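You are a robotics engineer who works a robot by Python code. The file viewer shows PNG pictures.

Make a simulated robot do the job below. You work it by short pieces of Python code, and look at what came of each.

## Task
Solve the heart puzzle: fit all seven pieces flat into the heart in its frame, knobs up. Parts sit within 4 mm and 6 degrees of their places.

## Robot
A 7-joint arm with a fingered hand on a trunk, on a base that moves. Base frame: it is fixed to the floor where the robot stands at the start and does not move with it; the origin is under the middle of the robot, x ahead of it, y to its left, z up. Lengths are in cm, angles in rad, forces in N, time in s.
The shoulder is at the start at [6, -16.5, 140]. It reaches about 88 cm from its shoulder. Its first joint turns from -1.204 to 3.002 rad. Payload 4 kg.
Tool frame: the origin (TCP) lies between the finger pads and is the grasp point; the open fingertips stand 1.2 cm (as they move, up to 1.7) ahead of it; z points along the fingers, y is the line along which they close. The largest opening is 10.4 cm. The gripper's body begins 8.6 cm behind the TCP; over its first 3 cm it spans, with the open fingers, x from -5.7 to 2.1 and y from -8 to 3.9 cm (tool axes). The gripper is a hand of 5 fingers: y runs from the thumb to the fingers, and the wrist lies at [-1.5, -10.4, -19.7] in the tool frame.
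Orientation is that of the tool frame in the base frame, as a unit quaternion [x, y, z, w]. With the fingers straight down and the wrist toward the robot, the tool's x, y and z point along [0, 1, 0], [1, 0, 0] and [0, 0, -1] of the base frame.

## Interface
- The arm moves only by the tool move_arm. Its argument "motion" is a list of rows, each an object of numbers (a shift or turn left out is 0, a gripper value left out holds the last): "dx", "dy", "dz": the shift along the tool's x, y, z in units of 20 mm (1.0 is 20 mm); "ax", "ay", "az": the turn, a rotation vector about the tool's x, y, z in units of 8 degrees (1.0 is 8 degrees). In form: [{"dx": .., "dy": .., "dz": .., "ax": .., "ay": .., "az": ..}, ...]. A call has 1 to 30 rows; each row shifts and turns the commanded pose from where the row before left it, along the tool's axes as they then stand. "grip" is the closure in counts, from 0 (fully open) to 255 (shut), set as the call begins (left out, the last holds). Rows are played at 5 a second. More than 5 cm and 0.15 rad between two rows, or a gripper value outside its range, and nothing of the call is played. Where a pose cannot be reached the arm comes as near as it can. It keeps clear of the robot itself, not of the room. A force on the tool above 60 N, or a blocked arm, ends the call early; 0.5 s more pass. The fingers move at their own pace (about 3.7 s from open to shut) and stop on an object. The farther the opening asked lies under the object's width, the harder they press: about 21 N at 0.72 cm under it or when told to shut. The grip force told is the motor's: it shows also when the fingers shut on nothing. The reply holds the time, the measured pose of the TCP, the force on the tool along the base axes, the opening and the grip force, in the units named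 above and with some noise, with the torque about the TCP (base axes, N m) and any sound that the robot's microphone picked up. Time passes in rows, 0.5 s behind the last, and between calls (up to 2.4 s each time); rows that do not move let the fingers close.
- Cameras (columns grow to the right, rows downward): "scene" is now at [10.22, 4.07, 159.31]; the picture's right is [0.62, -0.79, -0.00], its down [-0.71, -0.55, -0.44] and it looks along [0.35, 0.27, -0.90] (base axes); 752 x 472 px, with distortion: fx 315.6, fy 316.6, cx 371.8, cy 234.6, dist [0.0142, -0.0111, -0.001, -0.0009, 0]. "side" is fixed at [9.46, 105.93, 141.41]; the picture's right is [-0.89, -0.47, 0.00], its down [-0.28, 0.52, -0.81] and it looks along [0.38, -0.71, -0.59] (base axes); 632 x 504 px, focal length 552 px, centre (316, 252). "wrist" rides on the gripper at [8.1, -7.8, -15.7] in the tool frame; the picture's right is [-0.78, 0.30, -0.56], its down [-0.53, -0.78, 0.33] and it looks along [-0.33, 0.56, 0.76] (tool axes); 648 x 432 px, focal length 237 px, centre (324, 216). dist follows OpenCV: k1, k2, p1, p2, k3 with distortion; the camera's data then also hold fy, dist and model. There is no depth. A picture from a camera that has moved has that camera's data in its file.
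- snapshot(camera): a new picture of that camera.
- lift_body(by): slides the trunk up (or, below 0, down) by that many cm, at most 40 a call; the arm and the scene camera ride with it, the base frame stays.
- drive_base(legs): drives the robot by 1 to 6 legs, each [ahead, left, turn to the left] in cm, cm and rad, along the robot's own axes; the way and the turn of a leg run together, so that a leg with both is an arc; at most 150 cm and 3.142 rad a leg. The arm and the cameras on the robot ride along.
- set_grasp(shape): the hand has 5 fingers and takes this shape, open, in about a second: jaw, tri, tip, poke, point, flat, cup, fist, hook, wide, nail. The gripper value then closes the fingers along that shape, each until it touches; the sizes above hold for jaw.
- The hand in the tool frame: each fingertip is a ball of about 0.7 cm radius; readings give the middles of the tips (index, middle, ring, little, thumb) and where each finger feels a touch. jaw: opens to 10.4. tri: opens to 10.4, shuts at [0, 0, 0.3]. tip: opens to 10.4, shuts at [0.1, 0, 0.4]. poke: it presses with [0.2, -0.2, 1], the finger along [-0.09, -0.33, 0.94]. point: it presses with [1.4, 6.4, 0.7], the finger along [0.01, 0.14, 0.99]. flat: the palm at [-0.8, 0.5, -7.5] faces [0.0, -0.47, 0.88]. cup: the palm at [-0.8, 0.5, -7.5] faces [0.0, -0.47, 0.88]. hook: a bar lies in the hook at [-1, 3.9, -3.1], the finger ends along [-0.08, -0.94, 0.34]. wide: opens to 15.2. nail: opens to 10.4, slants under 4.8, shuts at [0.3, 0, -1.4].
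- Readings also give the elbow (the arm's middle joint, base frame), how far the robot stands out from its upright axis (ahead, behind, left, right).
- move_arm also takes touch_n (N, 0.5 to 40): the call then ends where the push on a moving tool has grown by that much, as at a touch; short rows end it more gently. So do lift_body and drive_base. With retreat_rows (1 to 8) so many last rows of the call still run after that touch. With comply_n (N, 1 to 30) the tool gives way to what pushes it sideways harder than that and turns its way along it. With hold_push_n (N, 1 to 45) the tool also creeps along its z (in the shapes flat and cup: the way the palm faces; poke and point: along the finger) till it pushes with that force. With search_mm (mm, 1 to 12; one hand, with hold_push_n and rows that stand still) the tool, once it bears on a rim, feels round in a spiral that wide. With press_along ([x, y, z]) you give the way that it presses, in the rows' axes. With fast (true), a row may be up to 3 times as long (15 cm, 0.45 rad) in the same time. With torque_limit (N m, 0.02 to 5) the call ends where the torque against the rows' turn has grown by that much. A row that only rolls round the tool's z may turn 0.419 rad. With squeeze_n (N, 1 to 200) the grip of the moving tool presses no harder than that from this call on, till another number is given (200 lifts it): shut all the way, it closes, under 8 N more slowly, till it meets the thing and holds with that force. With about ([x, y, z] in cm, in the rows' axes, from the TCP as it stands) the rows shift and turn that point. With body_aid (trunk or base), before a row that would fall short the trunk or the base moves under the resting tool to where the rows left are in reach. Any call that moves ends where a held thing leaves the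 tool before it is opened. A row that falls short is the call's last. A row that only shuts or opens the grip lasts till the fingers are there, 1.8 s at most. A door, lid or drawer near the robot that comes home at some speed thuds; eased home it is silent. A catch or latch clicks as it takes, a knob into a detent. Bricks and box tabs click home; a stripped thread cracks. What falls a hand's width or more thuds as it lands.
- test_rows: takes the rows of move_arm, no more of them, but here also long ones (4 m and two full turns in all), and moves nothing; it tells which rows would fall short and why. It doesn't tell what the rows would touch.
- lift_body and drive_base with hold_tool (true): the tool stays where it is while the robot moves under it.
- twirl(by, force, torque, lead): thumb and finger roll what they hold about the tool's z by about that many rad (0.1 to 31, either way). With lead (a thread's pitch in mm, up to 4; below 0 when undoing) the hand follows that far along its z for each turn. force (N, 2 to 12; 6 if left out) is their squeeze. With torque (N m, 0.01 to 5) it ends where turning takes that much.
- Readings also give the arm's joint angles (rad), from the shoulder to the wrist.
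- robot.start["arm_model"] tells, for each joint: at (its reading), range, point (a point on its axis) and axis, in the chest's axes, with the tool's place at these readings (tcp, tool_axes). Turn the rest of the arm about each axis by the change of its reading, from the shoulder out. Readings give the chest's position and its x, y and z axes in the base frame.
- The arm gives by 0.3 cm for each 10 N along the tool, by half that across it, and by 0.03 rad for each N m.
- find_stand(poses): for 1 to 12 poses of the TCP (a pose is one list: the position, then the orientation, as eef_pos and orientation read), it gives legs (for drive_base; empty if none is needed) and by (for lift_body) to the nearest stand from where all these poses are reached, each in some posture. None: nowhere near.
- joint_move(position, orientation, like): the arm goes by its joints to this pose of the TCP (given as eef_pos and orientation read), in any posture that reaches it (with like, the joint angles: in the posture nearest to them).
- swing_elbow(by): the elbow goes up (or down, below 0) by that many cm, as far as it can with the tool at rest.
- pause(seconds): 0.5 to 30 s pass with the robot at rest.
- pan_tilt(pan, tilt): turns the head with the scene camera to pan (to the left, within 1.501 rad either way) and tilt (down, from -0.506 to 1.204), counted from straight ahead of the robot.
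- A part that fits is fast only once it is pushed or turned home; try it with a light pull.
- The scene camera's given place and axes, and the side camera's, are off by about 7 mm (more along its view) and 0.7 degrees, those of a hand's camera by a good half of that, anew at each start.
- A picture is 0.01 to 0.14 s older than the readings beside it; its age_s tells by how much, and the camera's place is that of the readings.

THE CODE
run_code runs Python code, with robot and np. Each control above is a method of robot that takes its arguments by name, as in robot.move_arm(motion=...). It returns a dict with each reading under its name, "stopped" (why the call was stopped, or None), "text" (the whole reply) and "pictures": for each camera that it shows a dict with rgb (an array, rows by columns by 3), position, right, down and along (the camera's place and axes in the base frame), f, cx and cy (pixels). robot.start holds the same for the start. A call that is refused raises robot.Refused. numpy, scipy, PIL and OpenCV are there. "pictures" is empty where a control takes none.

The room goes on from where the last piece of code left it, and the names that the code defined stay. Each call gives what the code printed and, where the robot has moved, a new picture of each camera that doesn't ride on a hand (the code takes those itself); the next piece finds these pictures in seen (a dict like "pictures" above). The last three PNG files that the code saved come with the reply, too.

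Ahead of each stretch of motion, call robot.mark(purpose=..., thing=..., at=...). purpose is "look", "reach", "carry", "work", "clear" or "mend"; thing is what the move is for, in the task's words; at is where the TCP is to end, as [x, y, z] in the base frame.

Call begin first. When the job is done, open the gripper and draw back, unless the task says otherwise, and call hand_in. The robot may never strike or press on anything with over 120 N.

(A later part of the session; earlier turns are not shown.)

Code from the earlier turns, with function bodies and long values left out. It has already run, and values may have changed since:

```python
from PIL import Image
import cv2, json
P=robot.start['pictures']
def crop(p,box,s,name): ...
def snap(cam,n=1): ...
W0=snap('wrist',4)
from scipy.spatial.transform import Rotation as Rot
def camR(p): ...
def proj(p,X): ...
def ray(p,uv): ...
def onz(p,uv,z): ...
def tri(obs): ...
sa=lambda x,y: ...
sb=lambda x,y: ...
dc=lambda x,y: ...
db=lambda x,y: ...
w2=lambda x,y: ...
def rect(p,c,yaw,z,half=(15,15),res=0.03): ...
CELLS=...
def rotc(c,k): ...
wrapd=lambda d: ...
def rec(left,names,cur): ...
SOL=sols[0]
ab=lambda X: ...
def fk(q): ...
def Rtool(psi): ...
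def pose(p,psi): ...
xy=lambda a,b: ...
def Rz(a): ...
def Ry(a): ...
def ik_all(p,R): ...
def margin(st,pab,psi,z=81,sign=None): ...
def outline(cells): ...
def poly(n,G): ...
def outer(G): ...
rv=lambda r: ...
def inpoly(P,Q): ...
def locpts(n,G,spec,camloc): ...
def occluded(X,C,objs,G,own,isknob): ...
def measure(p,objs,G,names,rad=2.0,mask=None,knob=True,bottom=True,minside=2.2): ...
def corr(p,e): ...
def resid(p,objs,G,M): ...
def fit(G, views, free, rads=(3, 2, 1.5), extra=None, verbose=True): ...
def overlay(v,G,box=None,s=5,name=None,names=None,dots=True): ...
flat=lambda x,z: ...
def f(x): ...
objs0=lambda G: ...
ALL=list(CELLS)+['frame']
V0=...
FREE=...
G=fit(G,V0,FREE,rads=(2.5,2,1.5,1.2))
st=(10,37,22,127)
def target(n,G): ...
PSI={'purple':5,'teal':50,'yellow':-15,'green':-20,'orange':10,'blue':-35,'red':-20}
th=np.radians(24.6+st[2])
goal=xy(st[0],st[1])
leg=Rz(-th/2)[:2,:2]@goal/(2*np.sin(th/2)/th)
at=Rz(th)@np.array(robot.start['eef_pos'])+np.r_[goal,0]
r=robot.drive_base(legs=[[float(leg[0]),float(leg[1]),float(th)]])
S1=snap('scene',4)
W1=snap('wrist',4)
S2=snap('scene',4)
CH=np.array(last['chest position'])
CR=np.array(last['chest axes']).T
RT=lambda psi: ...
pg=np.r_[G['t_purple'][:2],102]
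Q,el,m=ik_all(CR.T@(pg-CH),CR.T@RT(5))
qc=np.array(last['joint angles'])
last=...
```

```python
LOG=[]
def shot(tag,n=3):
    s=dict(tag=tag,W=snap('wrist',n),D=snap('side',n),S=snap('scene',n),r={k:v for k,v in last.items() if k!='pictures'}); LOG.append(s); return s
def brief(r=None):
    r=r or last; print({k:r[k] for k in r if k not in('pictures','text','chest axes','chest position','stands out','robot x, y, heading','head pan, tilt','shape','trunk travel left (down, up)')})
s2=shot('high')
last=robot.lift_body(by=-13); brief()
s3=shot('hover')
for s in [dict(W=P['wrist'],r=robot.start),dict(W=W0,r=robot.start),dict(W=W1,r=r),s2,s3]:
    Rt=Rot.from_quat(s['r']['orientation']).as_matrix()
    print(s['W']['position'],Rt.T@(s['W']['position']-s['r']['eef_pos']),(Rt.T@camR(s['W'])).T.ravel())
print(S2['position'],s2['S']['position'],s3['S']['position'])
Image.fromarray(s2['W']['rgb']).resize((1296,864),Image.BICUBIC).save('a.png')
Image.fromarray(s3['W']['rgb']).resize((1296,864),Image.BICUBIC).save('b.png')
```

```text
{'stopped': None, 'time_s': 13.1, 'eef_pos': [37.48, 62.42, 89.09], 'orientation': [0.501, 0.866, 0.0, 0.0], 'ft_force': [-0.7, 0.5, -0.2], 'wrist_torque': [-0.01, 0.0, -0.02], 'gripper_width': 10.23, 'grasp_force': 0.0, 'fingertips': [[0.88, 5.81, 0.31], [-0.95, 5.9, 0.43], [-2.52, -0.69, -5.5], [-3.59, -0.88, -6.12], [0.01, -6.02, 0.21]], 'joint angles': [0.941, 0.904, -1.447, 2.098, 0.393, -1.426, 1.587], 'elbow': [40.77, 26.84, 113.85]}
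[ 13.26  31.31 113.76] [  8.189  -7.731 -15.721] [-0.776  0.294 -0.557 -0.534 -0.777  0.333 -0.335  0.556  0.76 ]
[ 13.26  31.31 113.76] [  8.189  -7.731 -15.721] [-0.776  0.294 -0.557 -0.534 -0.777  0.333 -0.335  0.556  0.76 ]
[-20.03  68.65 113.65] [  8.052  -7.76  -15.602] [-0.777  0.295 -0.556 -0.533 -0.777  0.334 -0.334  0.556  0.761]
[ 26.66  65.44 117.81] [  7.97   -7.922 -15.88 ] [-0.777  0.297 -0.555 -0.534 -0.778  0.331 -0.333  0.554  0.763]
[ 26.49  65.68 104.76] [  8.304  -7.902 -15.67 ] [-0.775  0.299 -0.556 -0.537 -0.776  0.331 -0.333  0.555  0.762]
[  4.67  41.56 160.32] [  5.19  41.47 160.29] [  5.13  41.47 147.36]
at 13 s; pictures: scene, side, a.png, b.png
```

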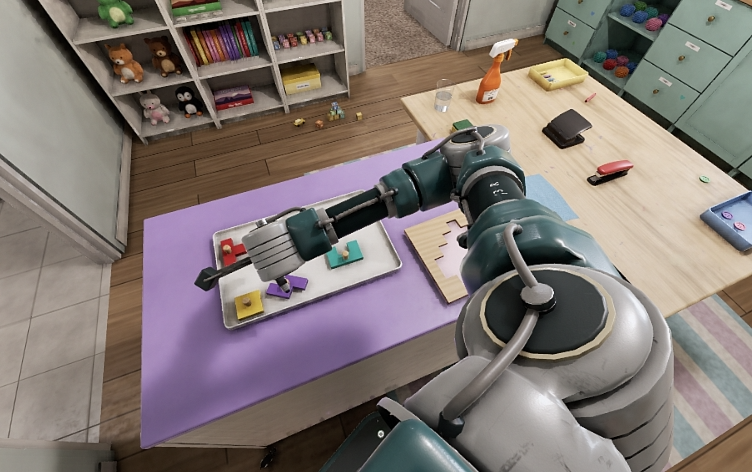

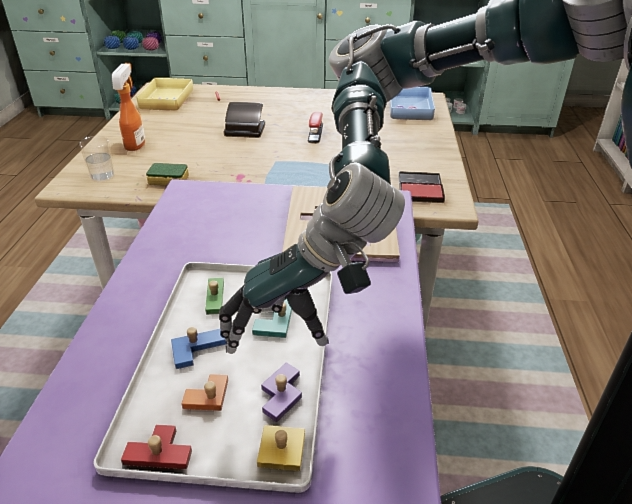

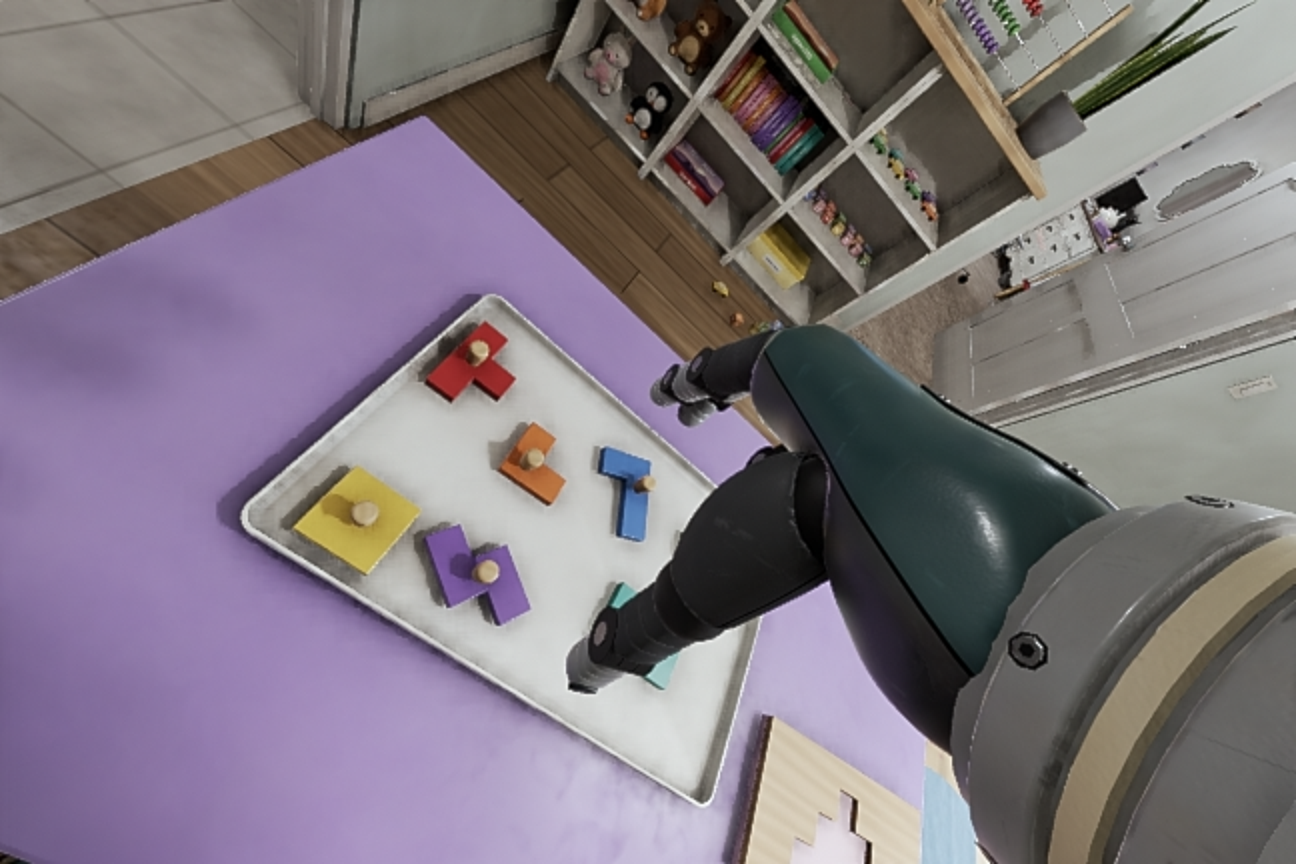

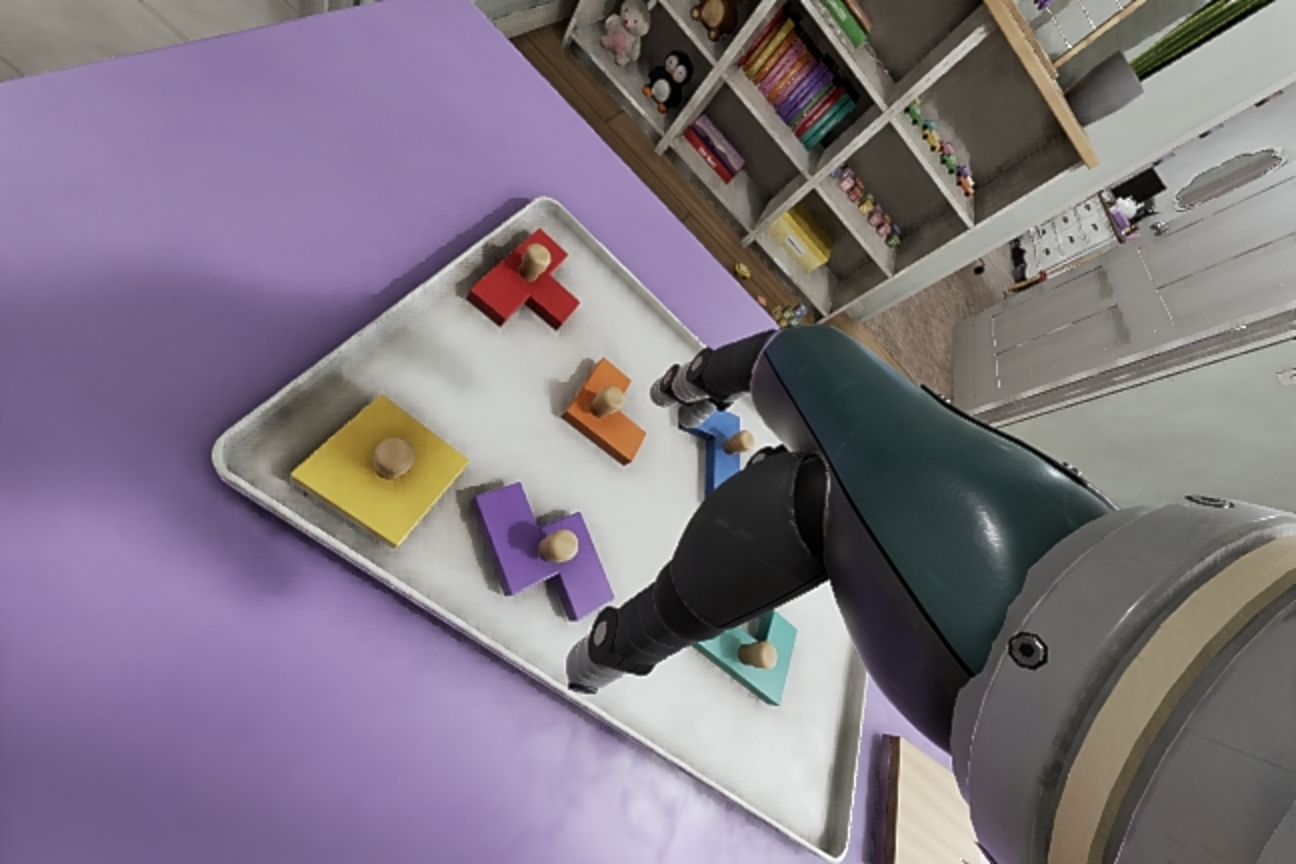

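```python
CT=np.array([8.13,-7.8,-15.72]); u,s_,vt=np.linalg.svd(np.array([[-0.776,0.296,-0.556],[-0.534,-0.777,0.332],[-0.334,0.555,0.761]]).T); CRt=u@vt
def toolprior(s,cmd=None):
    R1=Rot.from_quat(s['r']['orientation']).as_matrix(); p1=np.array(s['r']['eef_pos'])
    R2=camR(s['W'])@CRt.T; p2=s['W']['position']-R2@CT
    return Rot.from_matrix([R1,R2]).mean().as_matrix(),(p1+p2)/2
def toolpose(s,G):
    R,p=s['prior']; e=G[s['key']]; return rv(np.radians(e[3:]))@R,p+e[:3]
def wcam(s,G):
    R,p=toolpose(s,G); q=dict(s['W']); q['position']=p+R@CT; q['right'],q['down'],q['along']=(R@CRt).T
    return corr(q,G['cw'])
NK=[0]; SGT=np.array([.07,.07,.07,.1,.1,.1])
def reg(s):
    if 'key' not in s:
        NK[0]+=1; s['key']='e%d'%NK[0]; s['prior']=toolprior(s); G[s['key']]=np.zeros(6)
    return s['key']
def pmask(polys,shape=(432,648),sc=.5,dil=3):
    m=np.zeros(shape,np.uint8)
    for q in polys: cv2.fillPoly(m,[(np.array(q)*sc).astype(np.int32)],1)
    return cv2.dilate(m,np.ones((2*dil+1,2*dil+1),np.uint8))>0
MOPEN=pmask([[(648,390),(668,362),(780,324),(830,322),(1296,490),(1296,864),(960,864),(948,752),(870,690),(828,585),(700,645),(590,695),(566,690),(565,655),(600,605),(660,570),(690,515),(750,455),(775,445),(745,400),(700,428),(680,425),(675,408),(655,408)]])
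def wview(s,objs,names,mask,**kw):
    reg(s); return dict(cam=lambda G:wcam(s,G),objs=objs,names=names,kw=dict(mask=mask,**kw),s=s)
s0=dict(W=W0,r=robot.start); s1=dict(W=W1,r=r)
VW=[wview(s,objs0,ALL,MOPEN) for s in (s0,s2,s3)]
G['cs1']=np.zeros(6);G['cs2']=np.zeros(6)
VS=[V0[0],V0[1],dict(cam=lambda G:corr(S1,G['cs']+G['cs1']),objs=objs0,names=list(CELLS)),dict(cam=lambda G:corr(S2,G['cs']+G['cs2']),objs=objs0,names=ALL,kw=dict(mask=pmask([[(390,380),(470,290),(545,258),(752,400),(752,472)]],(472,752),1)))]
FREE['cs1']=FREE['cs2']=(0,[.2,.2,.2,.15,.15,.15])
for v in VW: FREE[v['s']['key']]=(0,SGT)
G=fit(G,VW[1:],{v['s']['key']:(0,SGT*4) for v in VW[1:]},rads=(4,3,2))
G=fit(G,VS+VW,FREE,rads=(2,1.5,1.2))
overlay(VW[2],G,box=(130,100,420,370),name='a.png',names=list(CELLS));
```

```text
views [(452, 0.16), (619, 0.16)]
  e2 [ 0.182  0.204  0.074 -0.171 -0.052  0.082] +- [0.053 0.026 0.042 0.05  0.141 0.032]
  e3 [ 0.198  0.139 -0.054 -0.185 -0.277 -0.105] +- [0.012 0.011 0.021 0.041 0.089 0.027]
views [(353, 0.13), (872, 0.14), (390, 0.07), (327, 0.11), (491, 0.09), (449, 0.13), (610, 0.12)]
  cs [-0.205 -0.65   0.411 -0.026 -0.207  0.103] +- [0.21  0.25  0.287 0.117 0.105 0.127]
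  cd [ 0.248  0.097  0.176  0.069  0.297 -0.07 ] +- [0.213 0.256 0.253 0.067 0.119 0.095]
  cw [-0.029  0.309 -0.239  0.092  0.233 -0.136] +- [0.186 0.175 0.282 0.106 0.091 0.115]
  c [2.799] +- [0.01]
  g [0.087] +- [0.006]
  gf [0.054] +- [0.02]
  h [1.068] +- [0.011]
  d [0.666] +- [0.029]
  w [2.565 2.695] +- [0.024 0.028]
  kn [0.599 0.783 2.241 0.302] +- [0.011 0.011 0.038 0.048]
  zt [79.853] +- [0.326]
  zf [80.092] +- [0.327]
  frame [48.628 18.478 24.845] +- [0.244 0.218 0.148]
  t_red [46.003 78.145 23.655] +- [0.23  0.202 0.235]
  k_red [ 0.004 -0.12 ] +- [0.008 0.007]
  t_orange [45.077 67.91  24.81 ] +- [0.223 0.193 0.346]
  k_orange [ 0.1  -0.11] +- [0.009 0.01 ]
  t_blue [53.92  60.491 45.527] +- [0.243 0.206 0.302]
  k_blue [-0.7   -0.009] +- [0.01  0.011]
  t_green [57.693 49.827 32.979] +- [0.251 0.213 0.383]
  k_green [ 0.01 -0.01] +- [0.012 0.015]
  t_yellow [32.493 70.141 22.109] +- [0.197 0.175 0.232]
  k_yellow [0.492 0.495] +- [0.007 0.007]
  t_teal [44.823 49.072 21.293] +- [0.221 0.191 0.249]
  k_teal [ 0.003 -0.017] +- [0.008 0.009]
  t_purple [37.144 62.288 79.006] +- [0.204 0.178 0.2  ]
  k_purple [ 0.002 -0.505] +- [0.006 0.006]
  cs1 [-0.021  0.048 -0.082 -0.078 -0.015  0.005] +- [0.157 0.158 0.156 0.099 0.103 0.076]
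  cs2 [-0.039 -0.074  0.068  0.023 -0.002 -0.005] +- [0.162 0.159 0.117 0.103 0.103 0.063]
  e1 [-0.033  0.005 -0.006  0.085  0.014 -0.042] +- [0.063 0.064 0.056 0.075 0.078 0.069]
  e2 [-0.015  0.037  0.015 -0.044 -0.013  0.091] +- [0.051 0.05  0.052 0.069 0.085 0.064]
  e3 [ 0.034 -0.038 -0.012 -0.029 -0.076 -0.034] +- [0.05  0.049 0.05  0.068 0.081 0.065]
at 13 s; pictures: a.png
```

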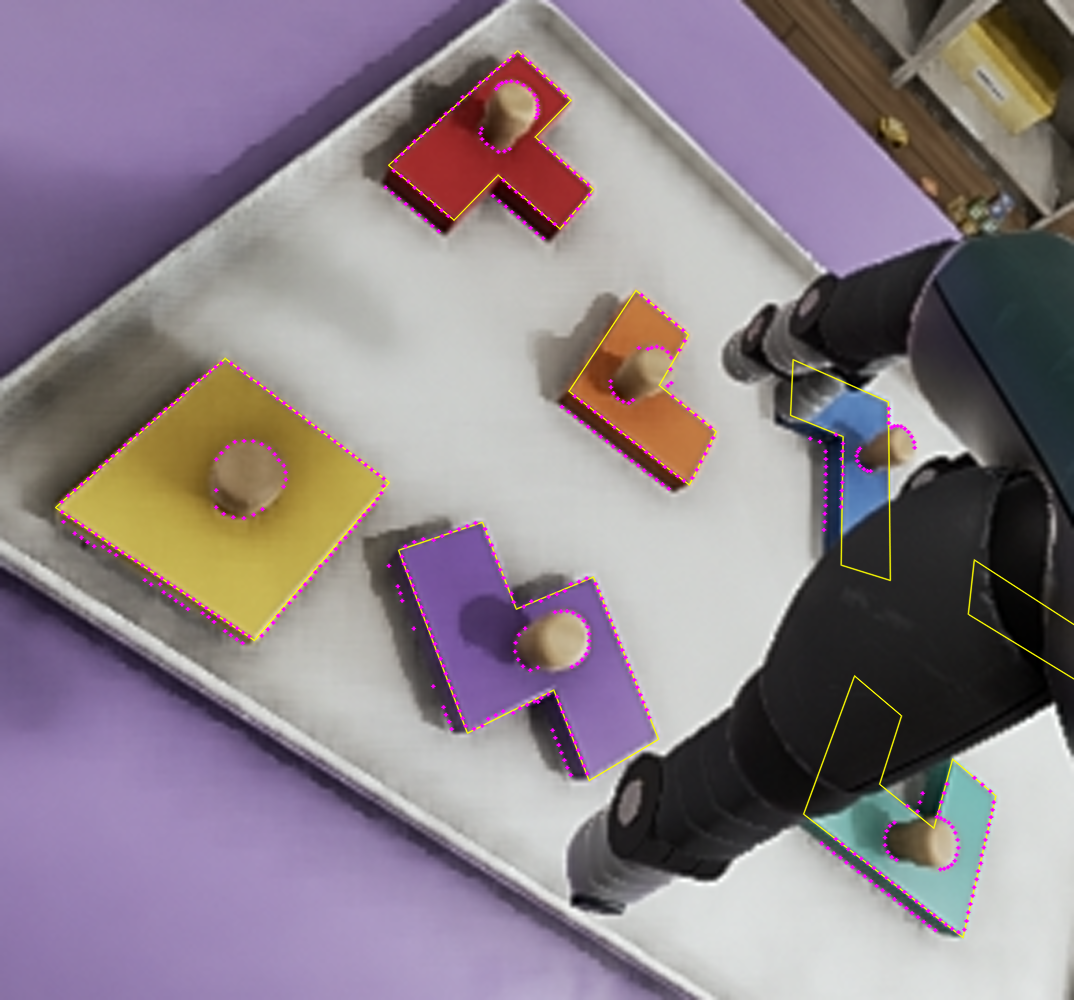

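```python
CMD=[RT(5),np.array([37.46,62.46,89.0])]
def mkrows(poses,start=None):
    R,p=start or CMD; rows=[]
    for R2,p2 in poses:
        d=R.T@(p2-p)/2; a=np.degrees(Rot.from_matrix(R.T@R2).as_rotvec())/8
        rows.append(dict(zip(('dx','dy','dz','ax','ay','az'),map(float,np.r_[d,a])))); R,p=R2,p2
    return rows
def line(R2,p2,n,start=None,ease=True):
    R,p=start or CMD; w=Rot.from_matrix(R2@R.T).as_rotvec(); t=np.arange(1,n+1)/n
    if ease: t=0.4*t+0.6*t*t*(3-2*t)
    return [(rv(w*x)@R,p+(np.array(p2)-p)*x) for x in t]
def go(poses,show=True,**kw):
    global last
    last=robot.move_arm(motion=mkrows(poses),**kw); CMD[:]=poses[-1]
    if show: brief()
    print('  dev',np.array(last['eef_pos'])-CMD[1],np.degrees((Rot.from_quat(last['orientation'])*Rot.from_matrix(CMD[0]).inv()).as_rotvec()),'stopped:',last['stopped'])
    return last
def zoom(s,X,name='a.png',hw=70,hd=50):
    ims=[]
    for p,h in((s['W'],hw),(corr(s['D'],G['cd']),hd)):
        u=proj(p,X)[0].round().astype(int); ims.append(np.array(Image.fromarray(p['rgb']).crop((u[0]-h,u[1]-h,u[0]+h,u[1]+h)).resize((700,700),Image.BICUBIC))); print('box',u-h,350/h)
    Image.fromarray(np.hstack(ims)).save(name)
go(line(RT(5),np.r_[G['t_purple'][:2],84.3],11),grip=180)
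s4=shot('pre purple'); zoom(s4,CMD[1]-[0,0,2])
```

```text
{'stopped': None, 'time_s': 15.9, 'eef_pos': [37.17, 62.16, 84.24], 'orientation': [0.501, 0.866, 0.0, 0.0], 'ft_force': [0.0, 0.5, -0.1], 'wrist_torque': [0.0, 0.01, -0.01], 'gripper_width': 3.05, 'grasp_force': 0.1, 'fingertips': [[0.84, 2.29, 0.44], [-0.93, 2.2, 0.44], [-2.52, -0.69, -5.5], [-3.68, -0.91, -6.2], [-0.02, -2.41, 0.33]], 'joint angles': [0.853, 0.873, -1.475, 2.012, 0.291, -1.351, 1.623], 'elbow': [40.06, 26.63, 111.91], "joints allow a turn about the tool's z of": [1.571, -1.047]}
  dev [ 0.026 -0.128 -0.06 ] [0.    0.    0.099] stopped: None
box [239 194] 5.0
box [231 327] 7.0
at 16 s; pictures: scene, side, a.png
```

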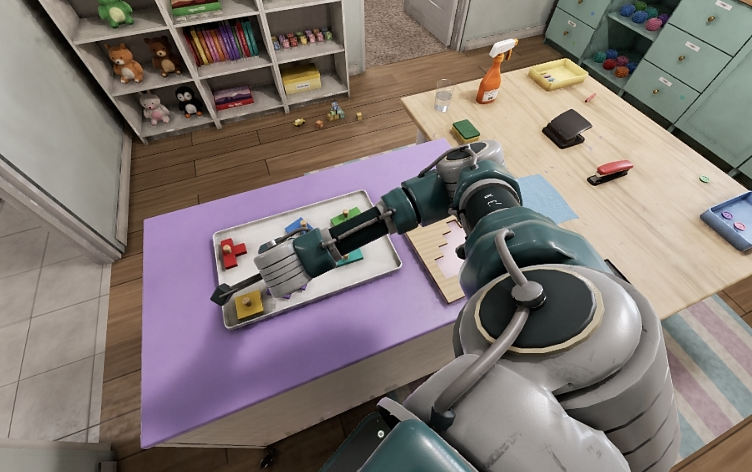

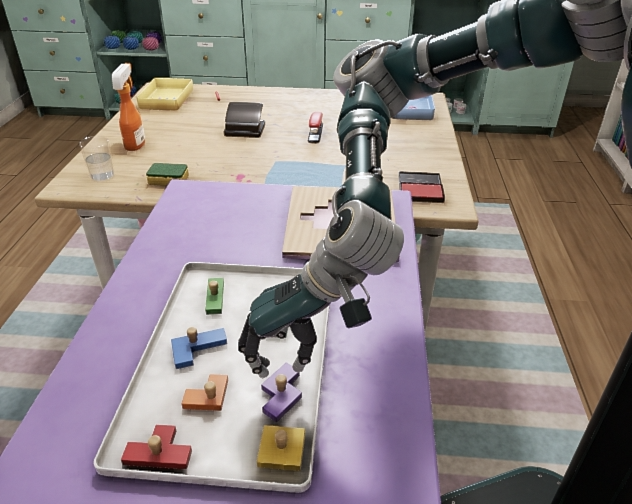

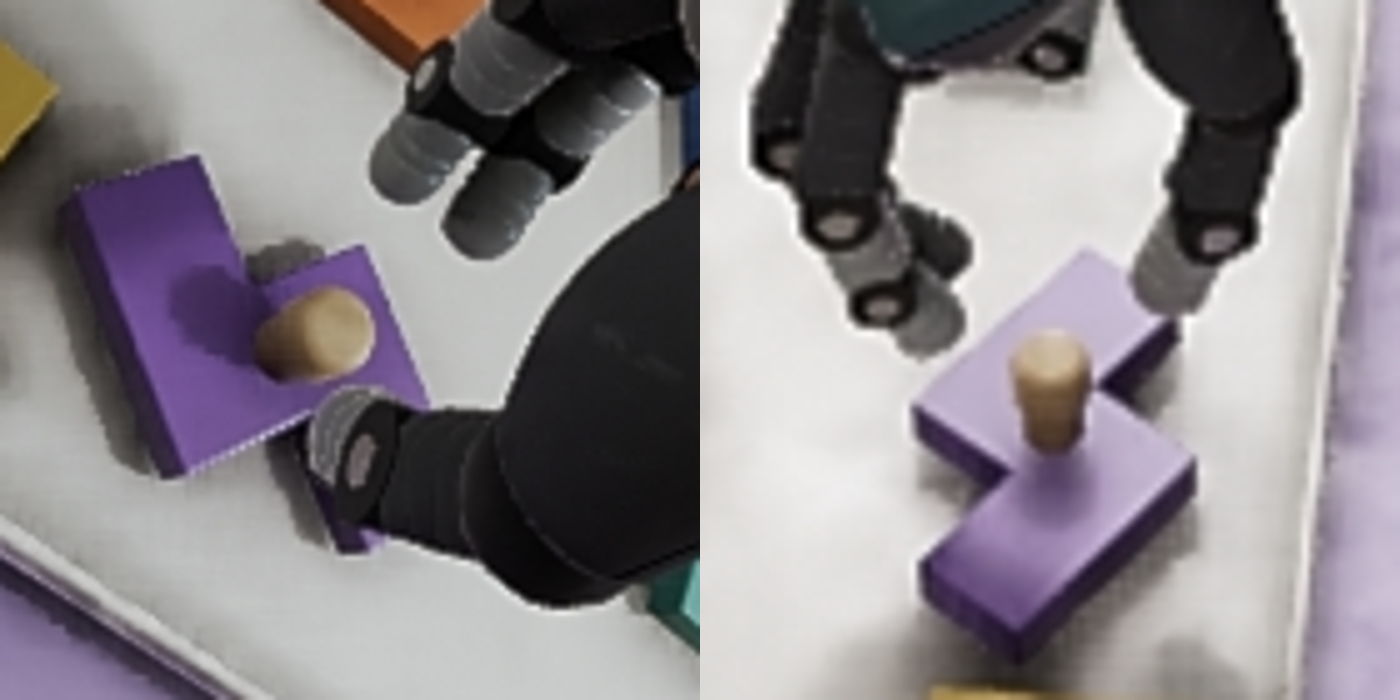

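```python
def handmask(p,dil=3):
    im=p['rgb'].astype(int); mx=im.max(2); mn=im.min(2)
    return None
TIPS=[(s4,'W',0,np.array([239+406/5,194+168/5])),(s4,'W',1,np.array([239+480/5,194+221/5])),(s4,'W',4,np.array([239+352/5,194+433/5])),
(s4,'D',0,np.array([231+230/7,327+323/7])),(s4,'D',1,np.array([231+238/7,327+248/7])),(s4,'D',4,np.array([231+466/7,327+282/7]))]
def tipres(G):
    o=[]
    for s,c,i,uv in TIPS:
        R,p=toolpose(s,G); o.append(proj(wcam(s,G) if c=='W' else corr(s['D'],G['cd']),R@np.array(s['r']['fingertips'][i])+p)[0]-uv)
    return np.concatenate(o)/0.7
cw=lambda L:[(2*(239+x/5),2*(194+y/5)) for x,y in L]
MNAR=pmask([cw([(368,170),(410,70),(490,0),(700,0),(700,150),(570,190),(500,262),(455,255),(440,205),(390,205)]),cw([(305,430),(325,392),(360,384),(410,408),(492,410),(530,330),(620,235),(700,165),(700,530),(620,600),(540,608),(480,565),(340,520)]),[(660,390),(780,324),(830,322),(1296,490),(1296,864),(960,864),(948,752),(870,690),(828,585),(750,605),(750,450)]])
VW.append(wview(s4,objs0,list(CELLS),MNAR)); FREE[s4['key']]=(0,SGT)
print(tipres(G)*.7)
G=fit(G,VW[-1:],{s4['key']:(0,SGT*3)},rads=(3,2))
G=fit(G,VS+VW,FREE,rads=(2,1.5,1.2),extra=tipres,verbose=['cw','cd','c','g','h','kn','zt','zf','frame','t_purple','k_purple','e1','e2','e3','e4'])
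print(tipres(G)*.7)
R,p=toolpose(s4,G); print('knob in tool',R.T@(objs0(G)['purple'][1]-p))
overlay(VW[-1],G,box=(130,100,420,370),name='a.png',names=list(CELLS));
```

```text
[-0.824  1.555 -0.464  2.037  0.738  3.322 -0.387  0.584 -0.422  1.412  0.568  0.061]
views [(559, 0.14)]
  e4 [-0.047 -0.015 -0.073 -0.091 -0.268  0.011] +- [0.007 0.008 0.015 0.04  0.077 0.027]
views [(355, 0.13), (872, 0.14), (388, 0.07), (326, 0.12), (492, 0.09), (448, 0.13), (607, 0.13), (556, 0.14)]
  cd [ 0.236  0.185  0.344  0.069  0.334 -0.024] +- [0.14  0.122 0.16  0.066 0.094 0.078]
  cw [-0.103  0.527 -0.038  0.122  0.34  -0.106] +- [0.039 0.047 0.107 0.086 0.077 0.09 ]
  c [2.805] +- [0.008]
  g [0.088] +- [0.005]
  h [1.073] +- [0.009]
  kn [0.603 0.789 2.25  0.309] +- [0.01  0.009 0.034 0.047]
  zt [79.604] +- [0.112]
  zf [79.848] +- [0.115]
  frame [48.653 18.271 24.777] +- [0.102 0.099 0.118]
  t_purple [37.192 62.145 78.954] +- [0.078 0.057 0.163]
  k_purple [ 0.005 -0.503] +- [0.005 0.006]
  e1 [-0.007  0.006  0.008  0.122  0.043 -0.079] +- [0.06  0.061 0.054 0.071 0.073 0.065]
  e2 [-0.026  0.05   0.034 -0.03  -0.008  0.074] +- [0.046 0.043 0.047 0.063 0.083 0.058]
  e3 [ 0.044 -0.025  0.    -0.012 -0.062 -0.044] +- [0.041 0.041 0.041 0.062 0.078 0.057]
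  e4 [-0.021 -0.015 -0.041 -0.041 -0.091  0.032] +- [0.041 0.041 0.043 0.063 0.077 0.058]
[-0.437 -0.725  0.052 -0.084  1.159  1.349 -0.462  0.439 -0.514  1.239  0.552 -0.122]
knob in tool [-0.06  -0.002  4.644]
at 16 s; pictures: a.png
```

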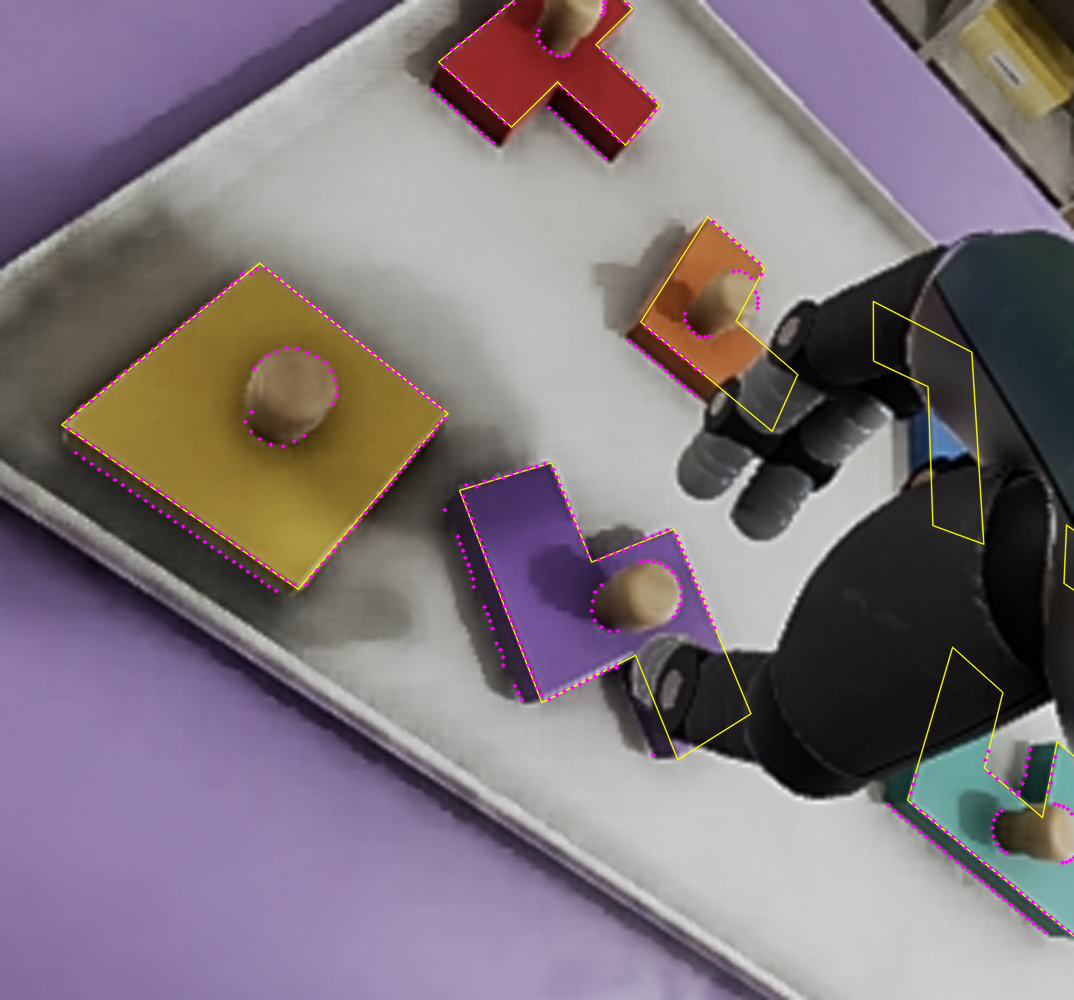

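```python
GR=np.array([-0.04,0.12,1.72])
def stay(n): return [(CMD[0],CMD[1])]*n
R,p=toolpose(s4,G); d=objs0(G)['purple'][1]-(p+R@GR); print(d)
go(line(CMD[0],CMD[1]+d,5),touch_n=4)
s5=shot('down purple'); zoom(s5,CMD[1]-[0,0,1],'a.png')
if not last['stopped']:
    go(stay(1),grip=255,squeeze_n=10)
    s6=shot('grip purple'); zoom(s6,CMD[1]-[0,0,1],'b.png')
```

```text
[-0.09  -0.082 -2.925]
{'stopped': None, 'time_s': 17.6, 'eef_pos': [36.88, 62.22, 81.41], 'orientation': [0.501, 0.866, 0.0, 0.0], 'ft_force': [-0.2, -0.9, -0.2], 'wrist_torque': [0.01, 0.0, -0.03], 'gripper_width': 3.05, 'grasp_force': 0.1, 'fingertips': [[0.84, 2.29, 0.44], [-0.93, 2.2, 0.44], [-2.52, -0.69, -5.5], [-3.68, -0.91, -6.2], [-0.02, -2.41, 0.33]], 'joint angles': [0.827, 0.846, -1.51, 1.948, 0.244, -1.3, 1.655], 'elbow': [39.58, 27.29, 110.94], "joints allow a turn about the tool's z of": [1.745, -1.222]}
  dev [-0.174  0.015  0.035] [0.    0.    0.099] stopped: None
box [246 193] 5.0
box [232 335] 7.0
{'stopped': None, 'time_s': 19.5, 'eef_pos': [37.09, 62.2, 81.43], 'orientation': [0.501, 0.866, 0.0, 0.0], 'ft_force': [-0.4, -0.1, 0.0], 'mean force': [-0.1, -0.09, 0.06], 'wrist_torque': [0.0, -0.01, -0.01], 'gripper_width': 0.89, 'grasp_force': 7.0, 'fingertips': [[0.8, 1.36, 0.34], [-0.94, 0.92, 0.34], [-2.52, -0.63, -6.0], [-3.58, -0.69, -6.64], [0.08, -1.08, 0.3]], 'touch': [[0.52, 0.87, 0.4], [-0.49, 0.64, 0.36], None, None, [0.19, -0.59, 0.3]], 'joint angles': [0.826, 0.845, -1.511, 1.95, 0.243, -1.302, 1.656], 'elbow': [39.58, 27.29, 110.94], "joints allow a turn about the tool's z of": [1.745, -1.222]}
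  dev [ 0.036 -0.005  0.055] [0.    0.    0.099] stopped: None
box [246 191] 5.0
box [232 335] 7.0
at 20 s; pictures: scene, side, a.png, b.png
```

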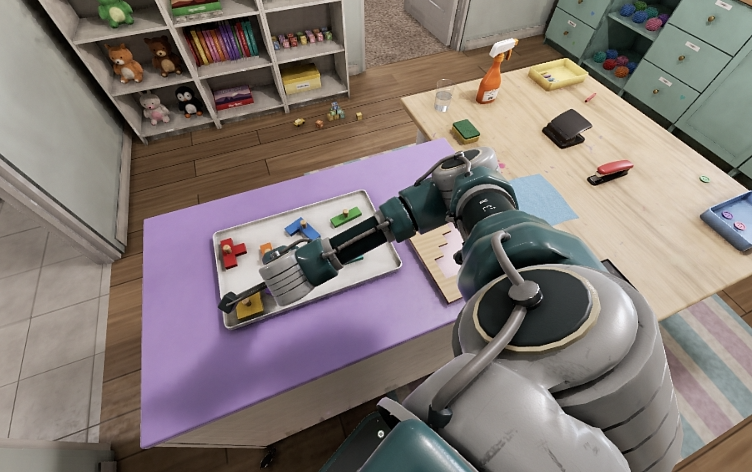

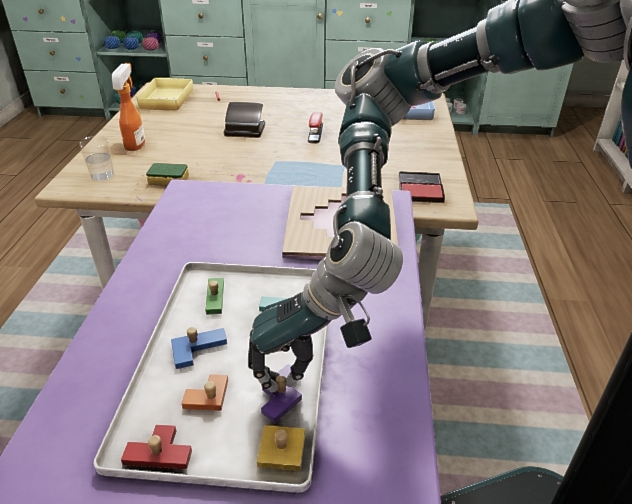

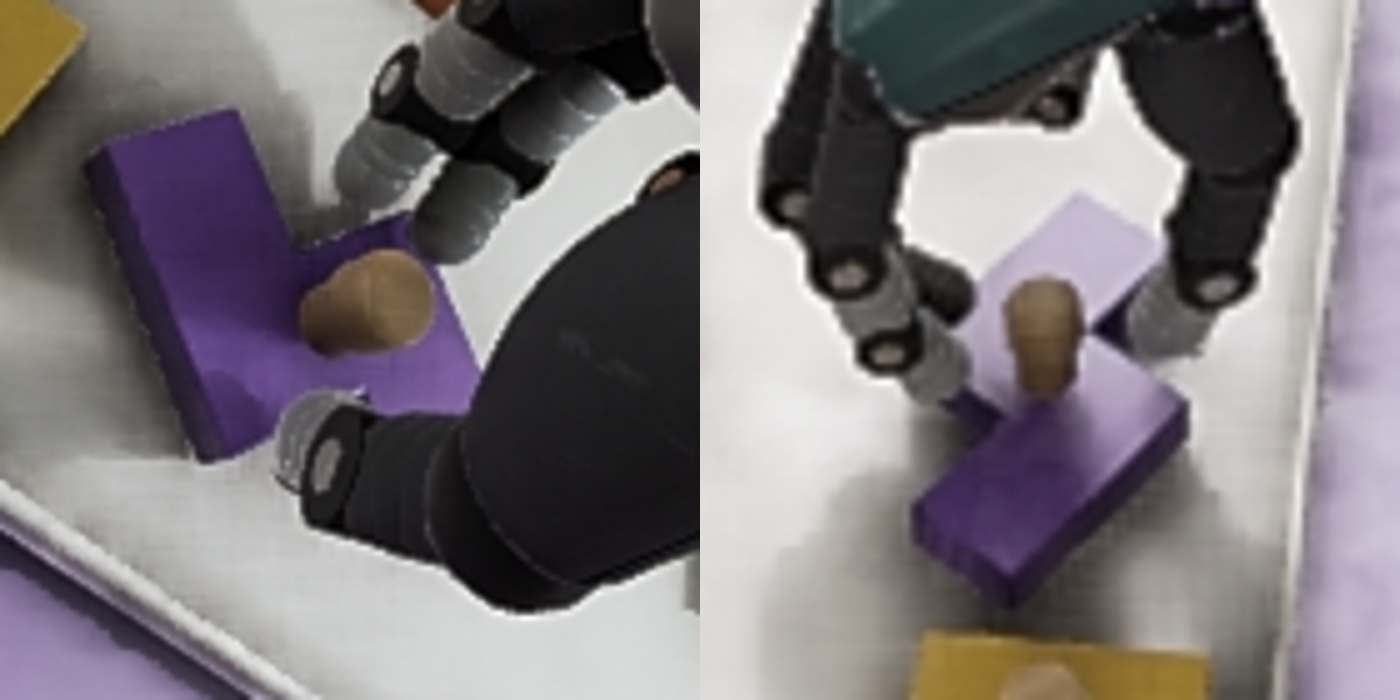

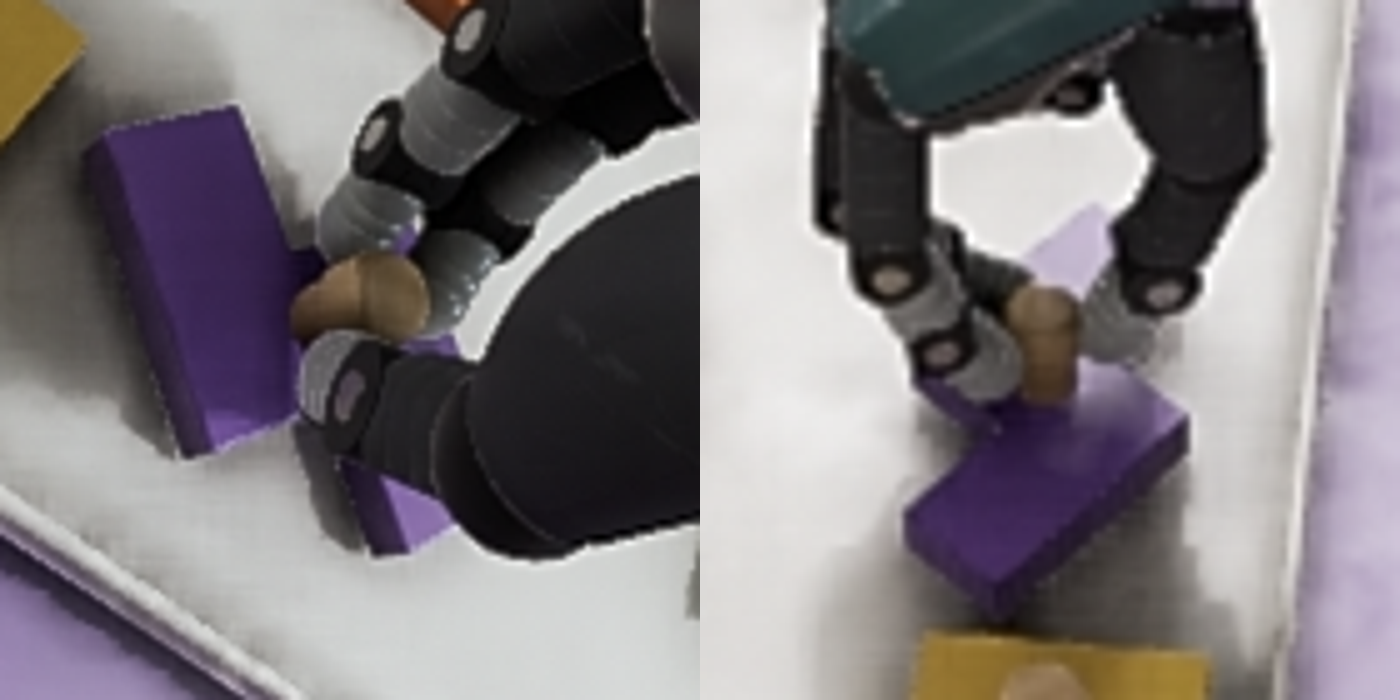

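```python
cw2=lambda L:[(2*(246+x/5),2*(191+y/5)) for x,y in L]
MCL=pmask([cw2([(314,235),(325,195),(350,170),(360,115),(440,60),(460,0),(700,0),(700,125),(600,160),(505,255),(465,325),(425,335),(430,285),(405,250),(360,245),(330,265)]),cw2([(298,400),(302,350),(335,328),(400,350),(462,358),(520,275),(620,200),(700,175),(700,520),(560,560),(480,555),(435,495),(320,440)]),[(660,400),(700,350),(780,324),(830,322),(1296,490),(1296,864),(960,864),(948,752),(870,690),(828,585),(750,600),(750,450)]],dil=2)
FLIP=np.array([[0,1,0],[1,0,0],[0,0,-1.]])
def inhand(x):  # x: position in tool, tilt about tool x,y (deg), yaw rel. to hand heading (deg)
    return rv(np.radians([x[3],x[4],0]))@FLIP@Rz(np.radians(x[5])),x[:3]
def held(s,key,G):
    R,p=toolpose(s,G); Rh,ph=inhand(G[key]); return R@Rh,p+R@ph
heading=lambda R:np.degrees(np.arctan2(R[1,1],R[0,1]))
def arc(R2,p2,zc,turn=None,v=4.0,vz=1.4,nmin=1):
    R,p=CMD; p2=np.array(p2,float); from scipy.stats import binom
    if turn is None: turn=wrapd(heading(R2)-heading(R))
    t=np.linspace(0,1,601); f=1-binom.cdf(3,7,t); X=p+np.outer(f,p2-p); X[:,2]=zc+(p[2]-zc)*(1-t)**7+(p2[2]-zc)*t**7
    d=np.diff(X,axis=0); c=np.r_[0,np.cumsum(np.hypot(np.maximum(np.linalg.norm(d[:,:2],axis=1)/v,abs(np.radians(turn))*np.diff(f)/0.138),d[:,2]/vz))]
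    n=min(30,max(nmin,int(np.ceil(c[-1]+1.2)))); w=np.ones(n); w[0]=.5; w[-1]=.45; w[-2]=.85; ts=np.interp(np.cumsum(w)/w.sum()*c[-1],c,t)
    rest=Rot.from_matrix((Rz(np.radians(turn))@R).T@R2).as_rotvec()
    return [(Rz(np.radians(turn)*np.interp(x,t,f))@R@rv(rest*np.interp(x,t,f)),np.array([np.interp(x,t,X[:,k]) for k in range(3)])) for x in ts]
def goalpose(n,G,bias=(0,0,0)):
    t=target(n,G)+bias; R,p=flat(G['frame'],G['zf'][0]); return R@Rz(np.radians(t[2])),p+R@[t[0],t[1],G['h'][0]-G['d'][0]]
def toolfor(n,x,G,up=0,bias=(0,0,0)):
    Rg,pg=goalpose(n,G,bias); Rh,ph=inhand(x); R=Rg@Rh.T; return R,pg+[0,0,up]-R@ph
VW.append(wview(s5,objs0,list(CELLS),MNAR)); FREE[s5['key']]=(0,SGT)
G=fit(G,VW[-1:],{s5['key']:(0,SGT*3)},rads=(3,2,1.5))
G['h6']=np.r_[0.17,0.12,1.72,0,0,G['t_purple'][2]-heading(CMD[0])]
v6=wview(s6,lambda G:{**objs0(G),'purple':held(s6,'h6',G)},list(CELLS),MCL)
G=fit(G,[v6],{s6['key']:(0,SGT*2),'h6':(None,[.3,.3,.3,5,5,10])},rads=(3,2,1.5,1.2))
overlay(v6,G,box=(230,170,400,330),name='a.png',names=['purple']);
x=G['h6'].copy(); x[3:5]=0
path=arc(*toolfor('purple',x,G,1.8),87.5); print(len(path),path[-1][1]); print(robot.test_rows(motion=mkrows(path))['text'])
```

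```text
views [(489, 0.15)]
  e5 [ 0.098 -0.038 -0.057  0.014 -0.105 -0.031] +- [0.007 0.007 0.015 0.052 0.078 0.036]
views [(469, 0.12)]
  e6 [ 0.002  0.024 -0.108 -0.022 -0.184  0.012] +- [0.008 0.009 0.018 0.053 0.092 0.039]
  h6 [ 0.113  0.167  1.792 -0.191  2.203 47.236] +- [0.024 0.032 0.061 0.76  0.773 0.53 ]
17 [41.711 22.833 83.844]
every row is in reach
fingertips at the last pose, as now bent (base frame): [[43.2, 23.1, 83.4], [42.2, 21.6, 83.4], [40.1, 20.8, 89.8], [39.6, 19.8, 90.4], [40.7, 23.3, 83.5]]
at 20 s; pictures: scene, side, a.png
```

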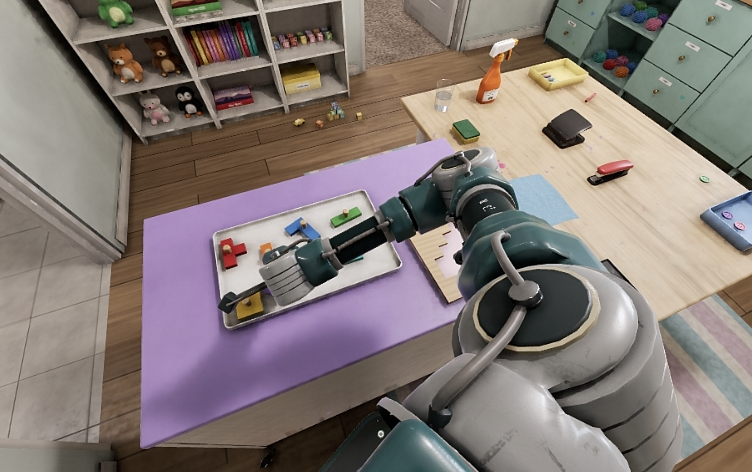

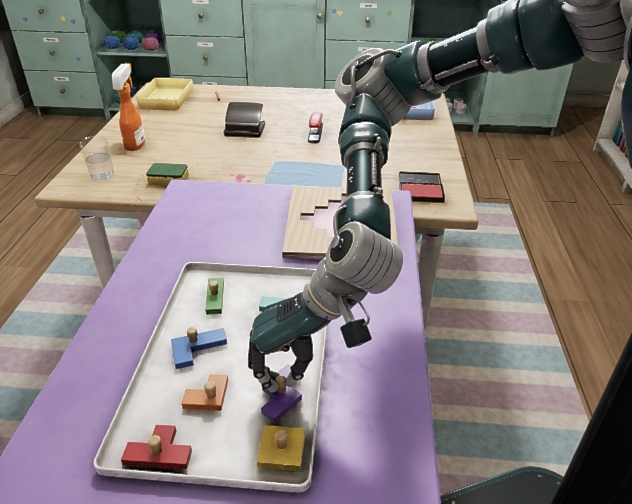

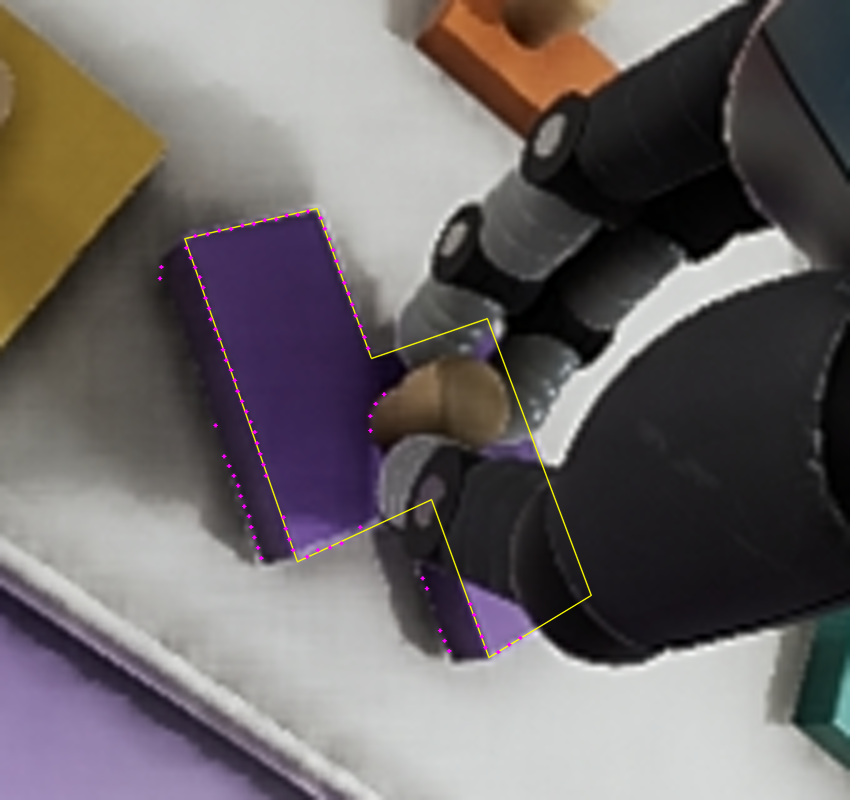

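```python
robot.mark(purpose='carry',thing='purple piece',at=toolfor('purple',x,G)[1].tolist())
go(path)
s7=shot('over purple',5)
Image.fromarray(s7['W']['rgb']).resize((1296,864),Image.BICUBIC).save('b.png')
zoom(s7,CMD[1]-[0,0,1],'a.png')
```

```text
{'stopped': None, 'time_s': 24.1, 'eef_pos': [41.74, 22.82, 83.85], 'orientation': [0.831, 0.556, -0.002, 0.0], 'ft_force': [0.0, 0.1, -0.1], 'wrist_torque': [0.02, -0.02, 0.0], 'gripper_width': 0.81, 'grasp_force': 10.2, 'fingertips': [[0.89, 1.32, 0.43], [-0.93, 0.77, 0.28], [-2.56, -0.41, -6.61], [-3.72, -0.58, -7.12], [0.02, -1.09, 0.32]], 'touch': [[0.62, 0.92, 0.37], [-0.56, 0.57, 0.3], None, None, [0.09, -0.47, 0.24]], 'joint angles': [0.538, 1.71, -1.656, 2.253, 0.166, -1.159, 2.506], 'elbow': [33.12, 6.46, 129.42], "joints allow a turn about the tool's z of": [1.047, -1.222]}
  dev [ 0.029 -0.013  0.006] [-0.127  0.191  0.03 ] stopped: None
box [245 193] 5.0
box [314 175] 7.0
at 24 s; pictures: scene, side, b.png, a.png
```

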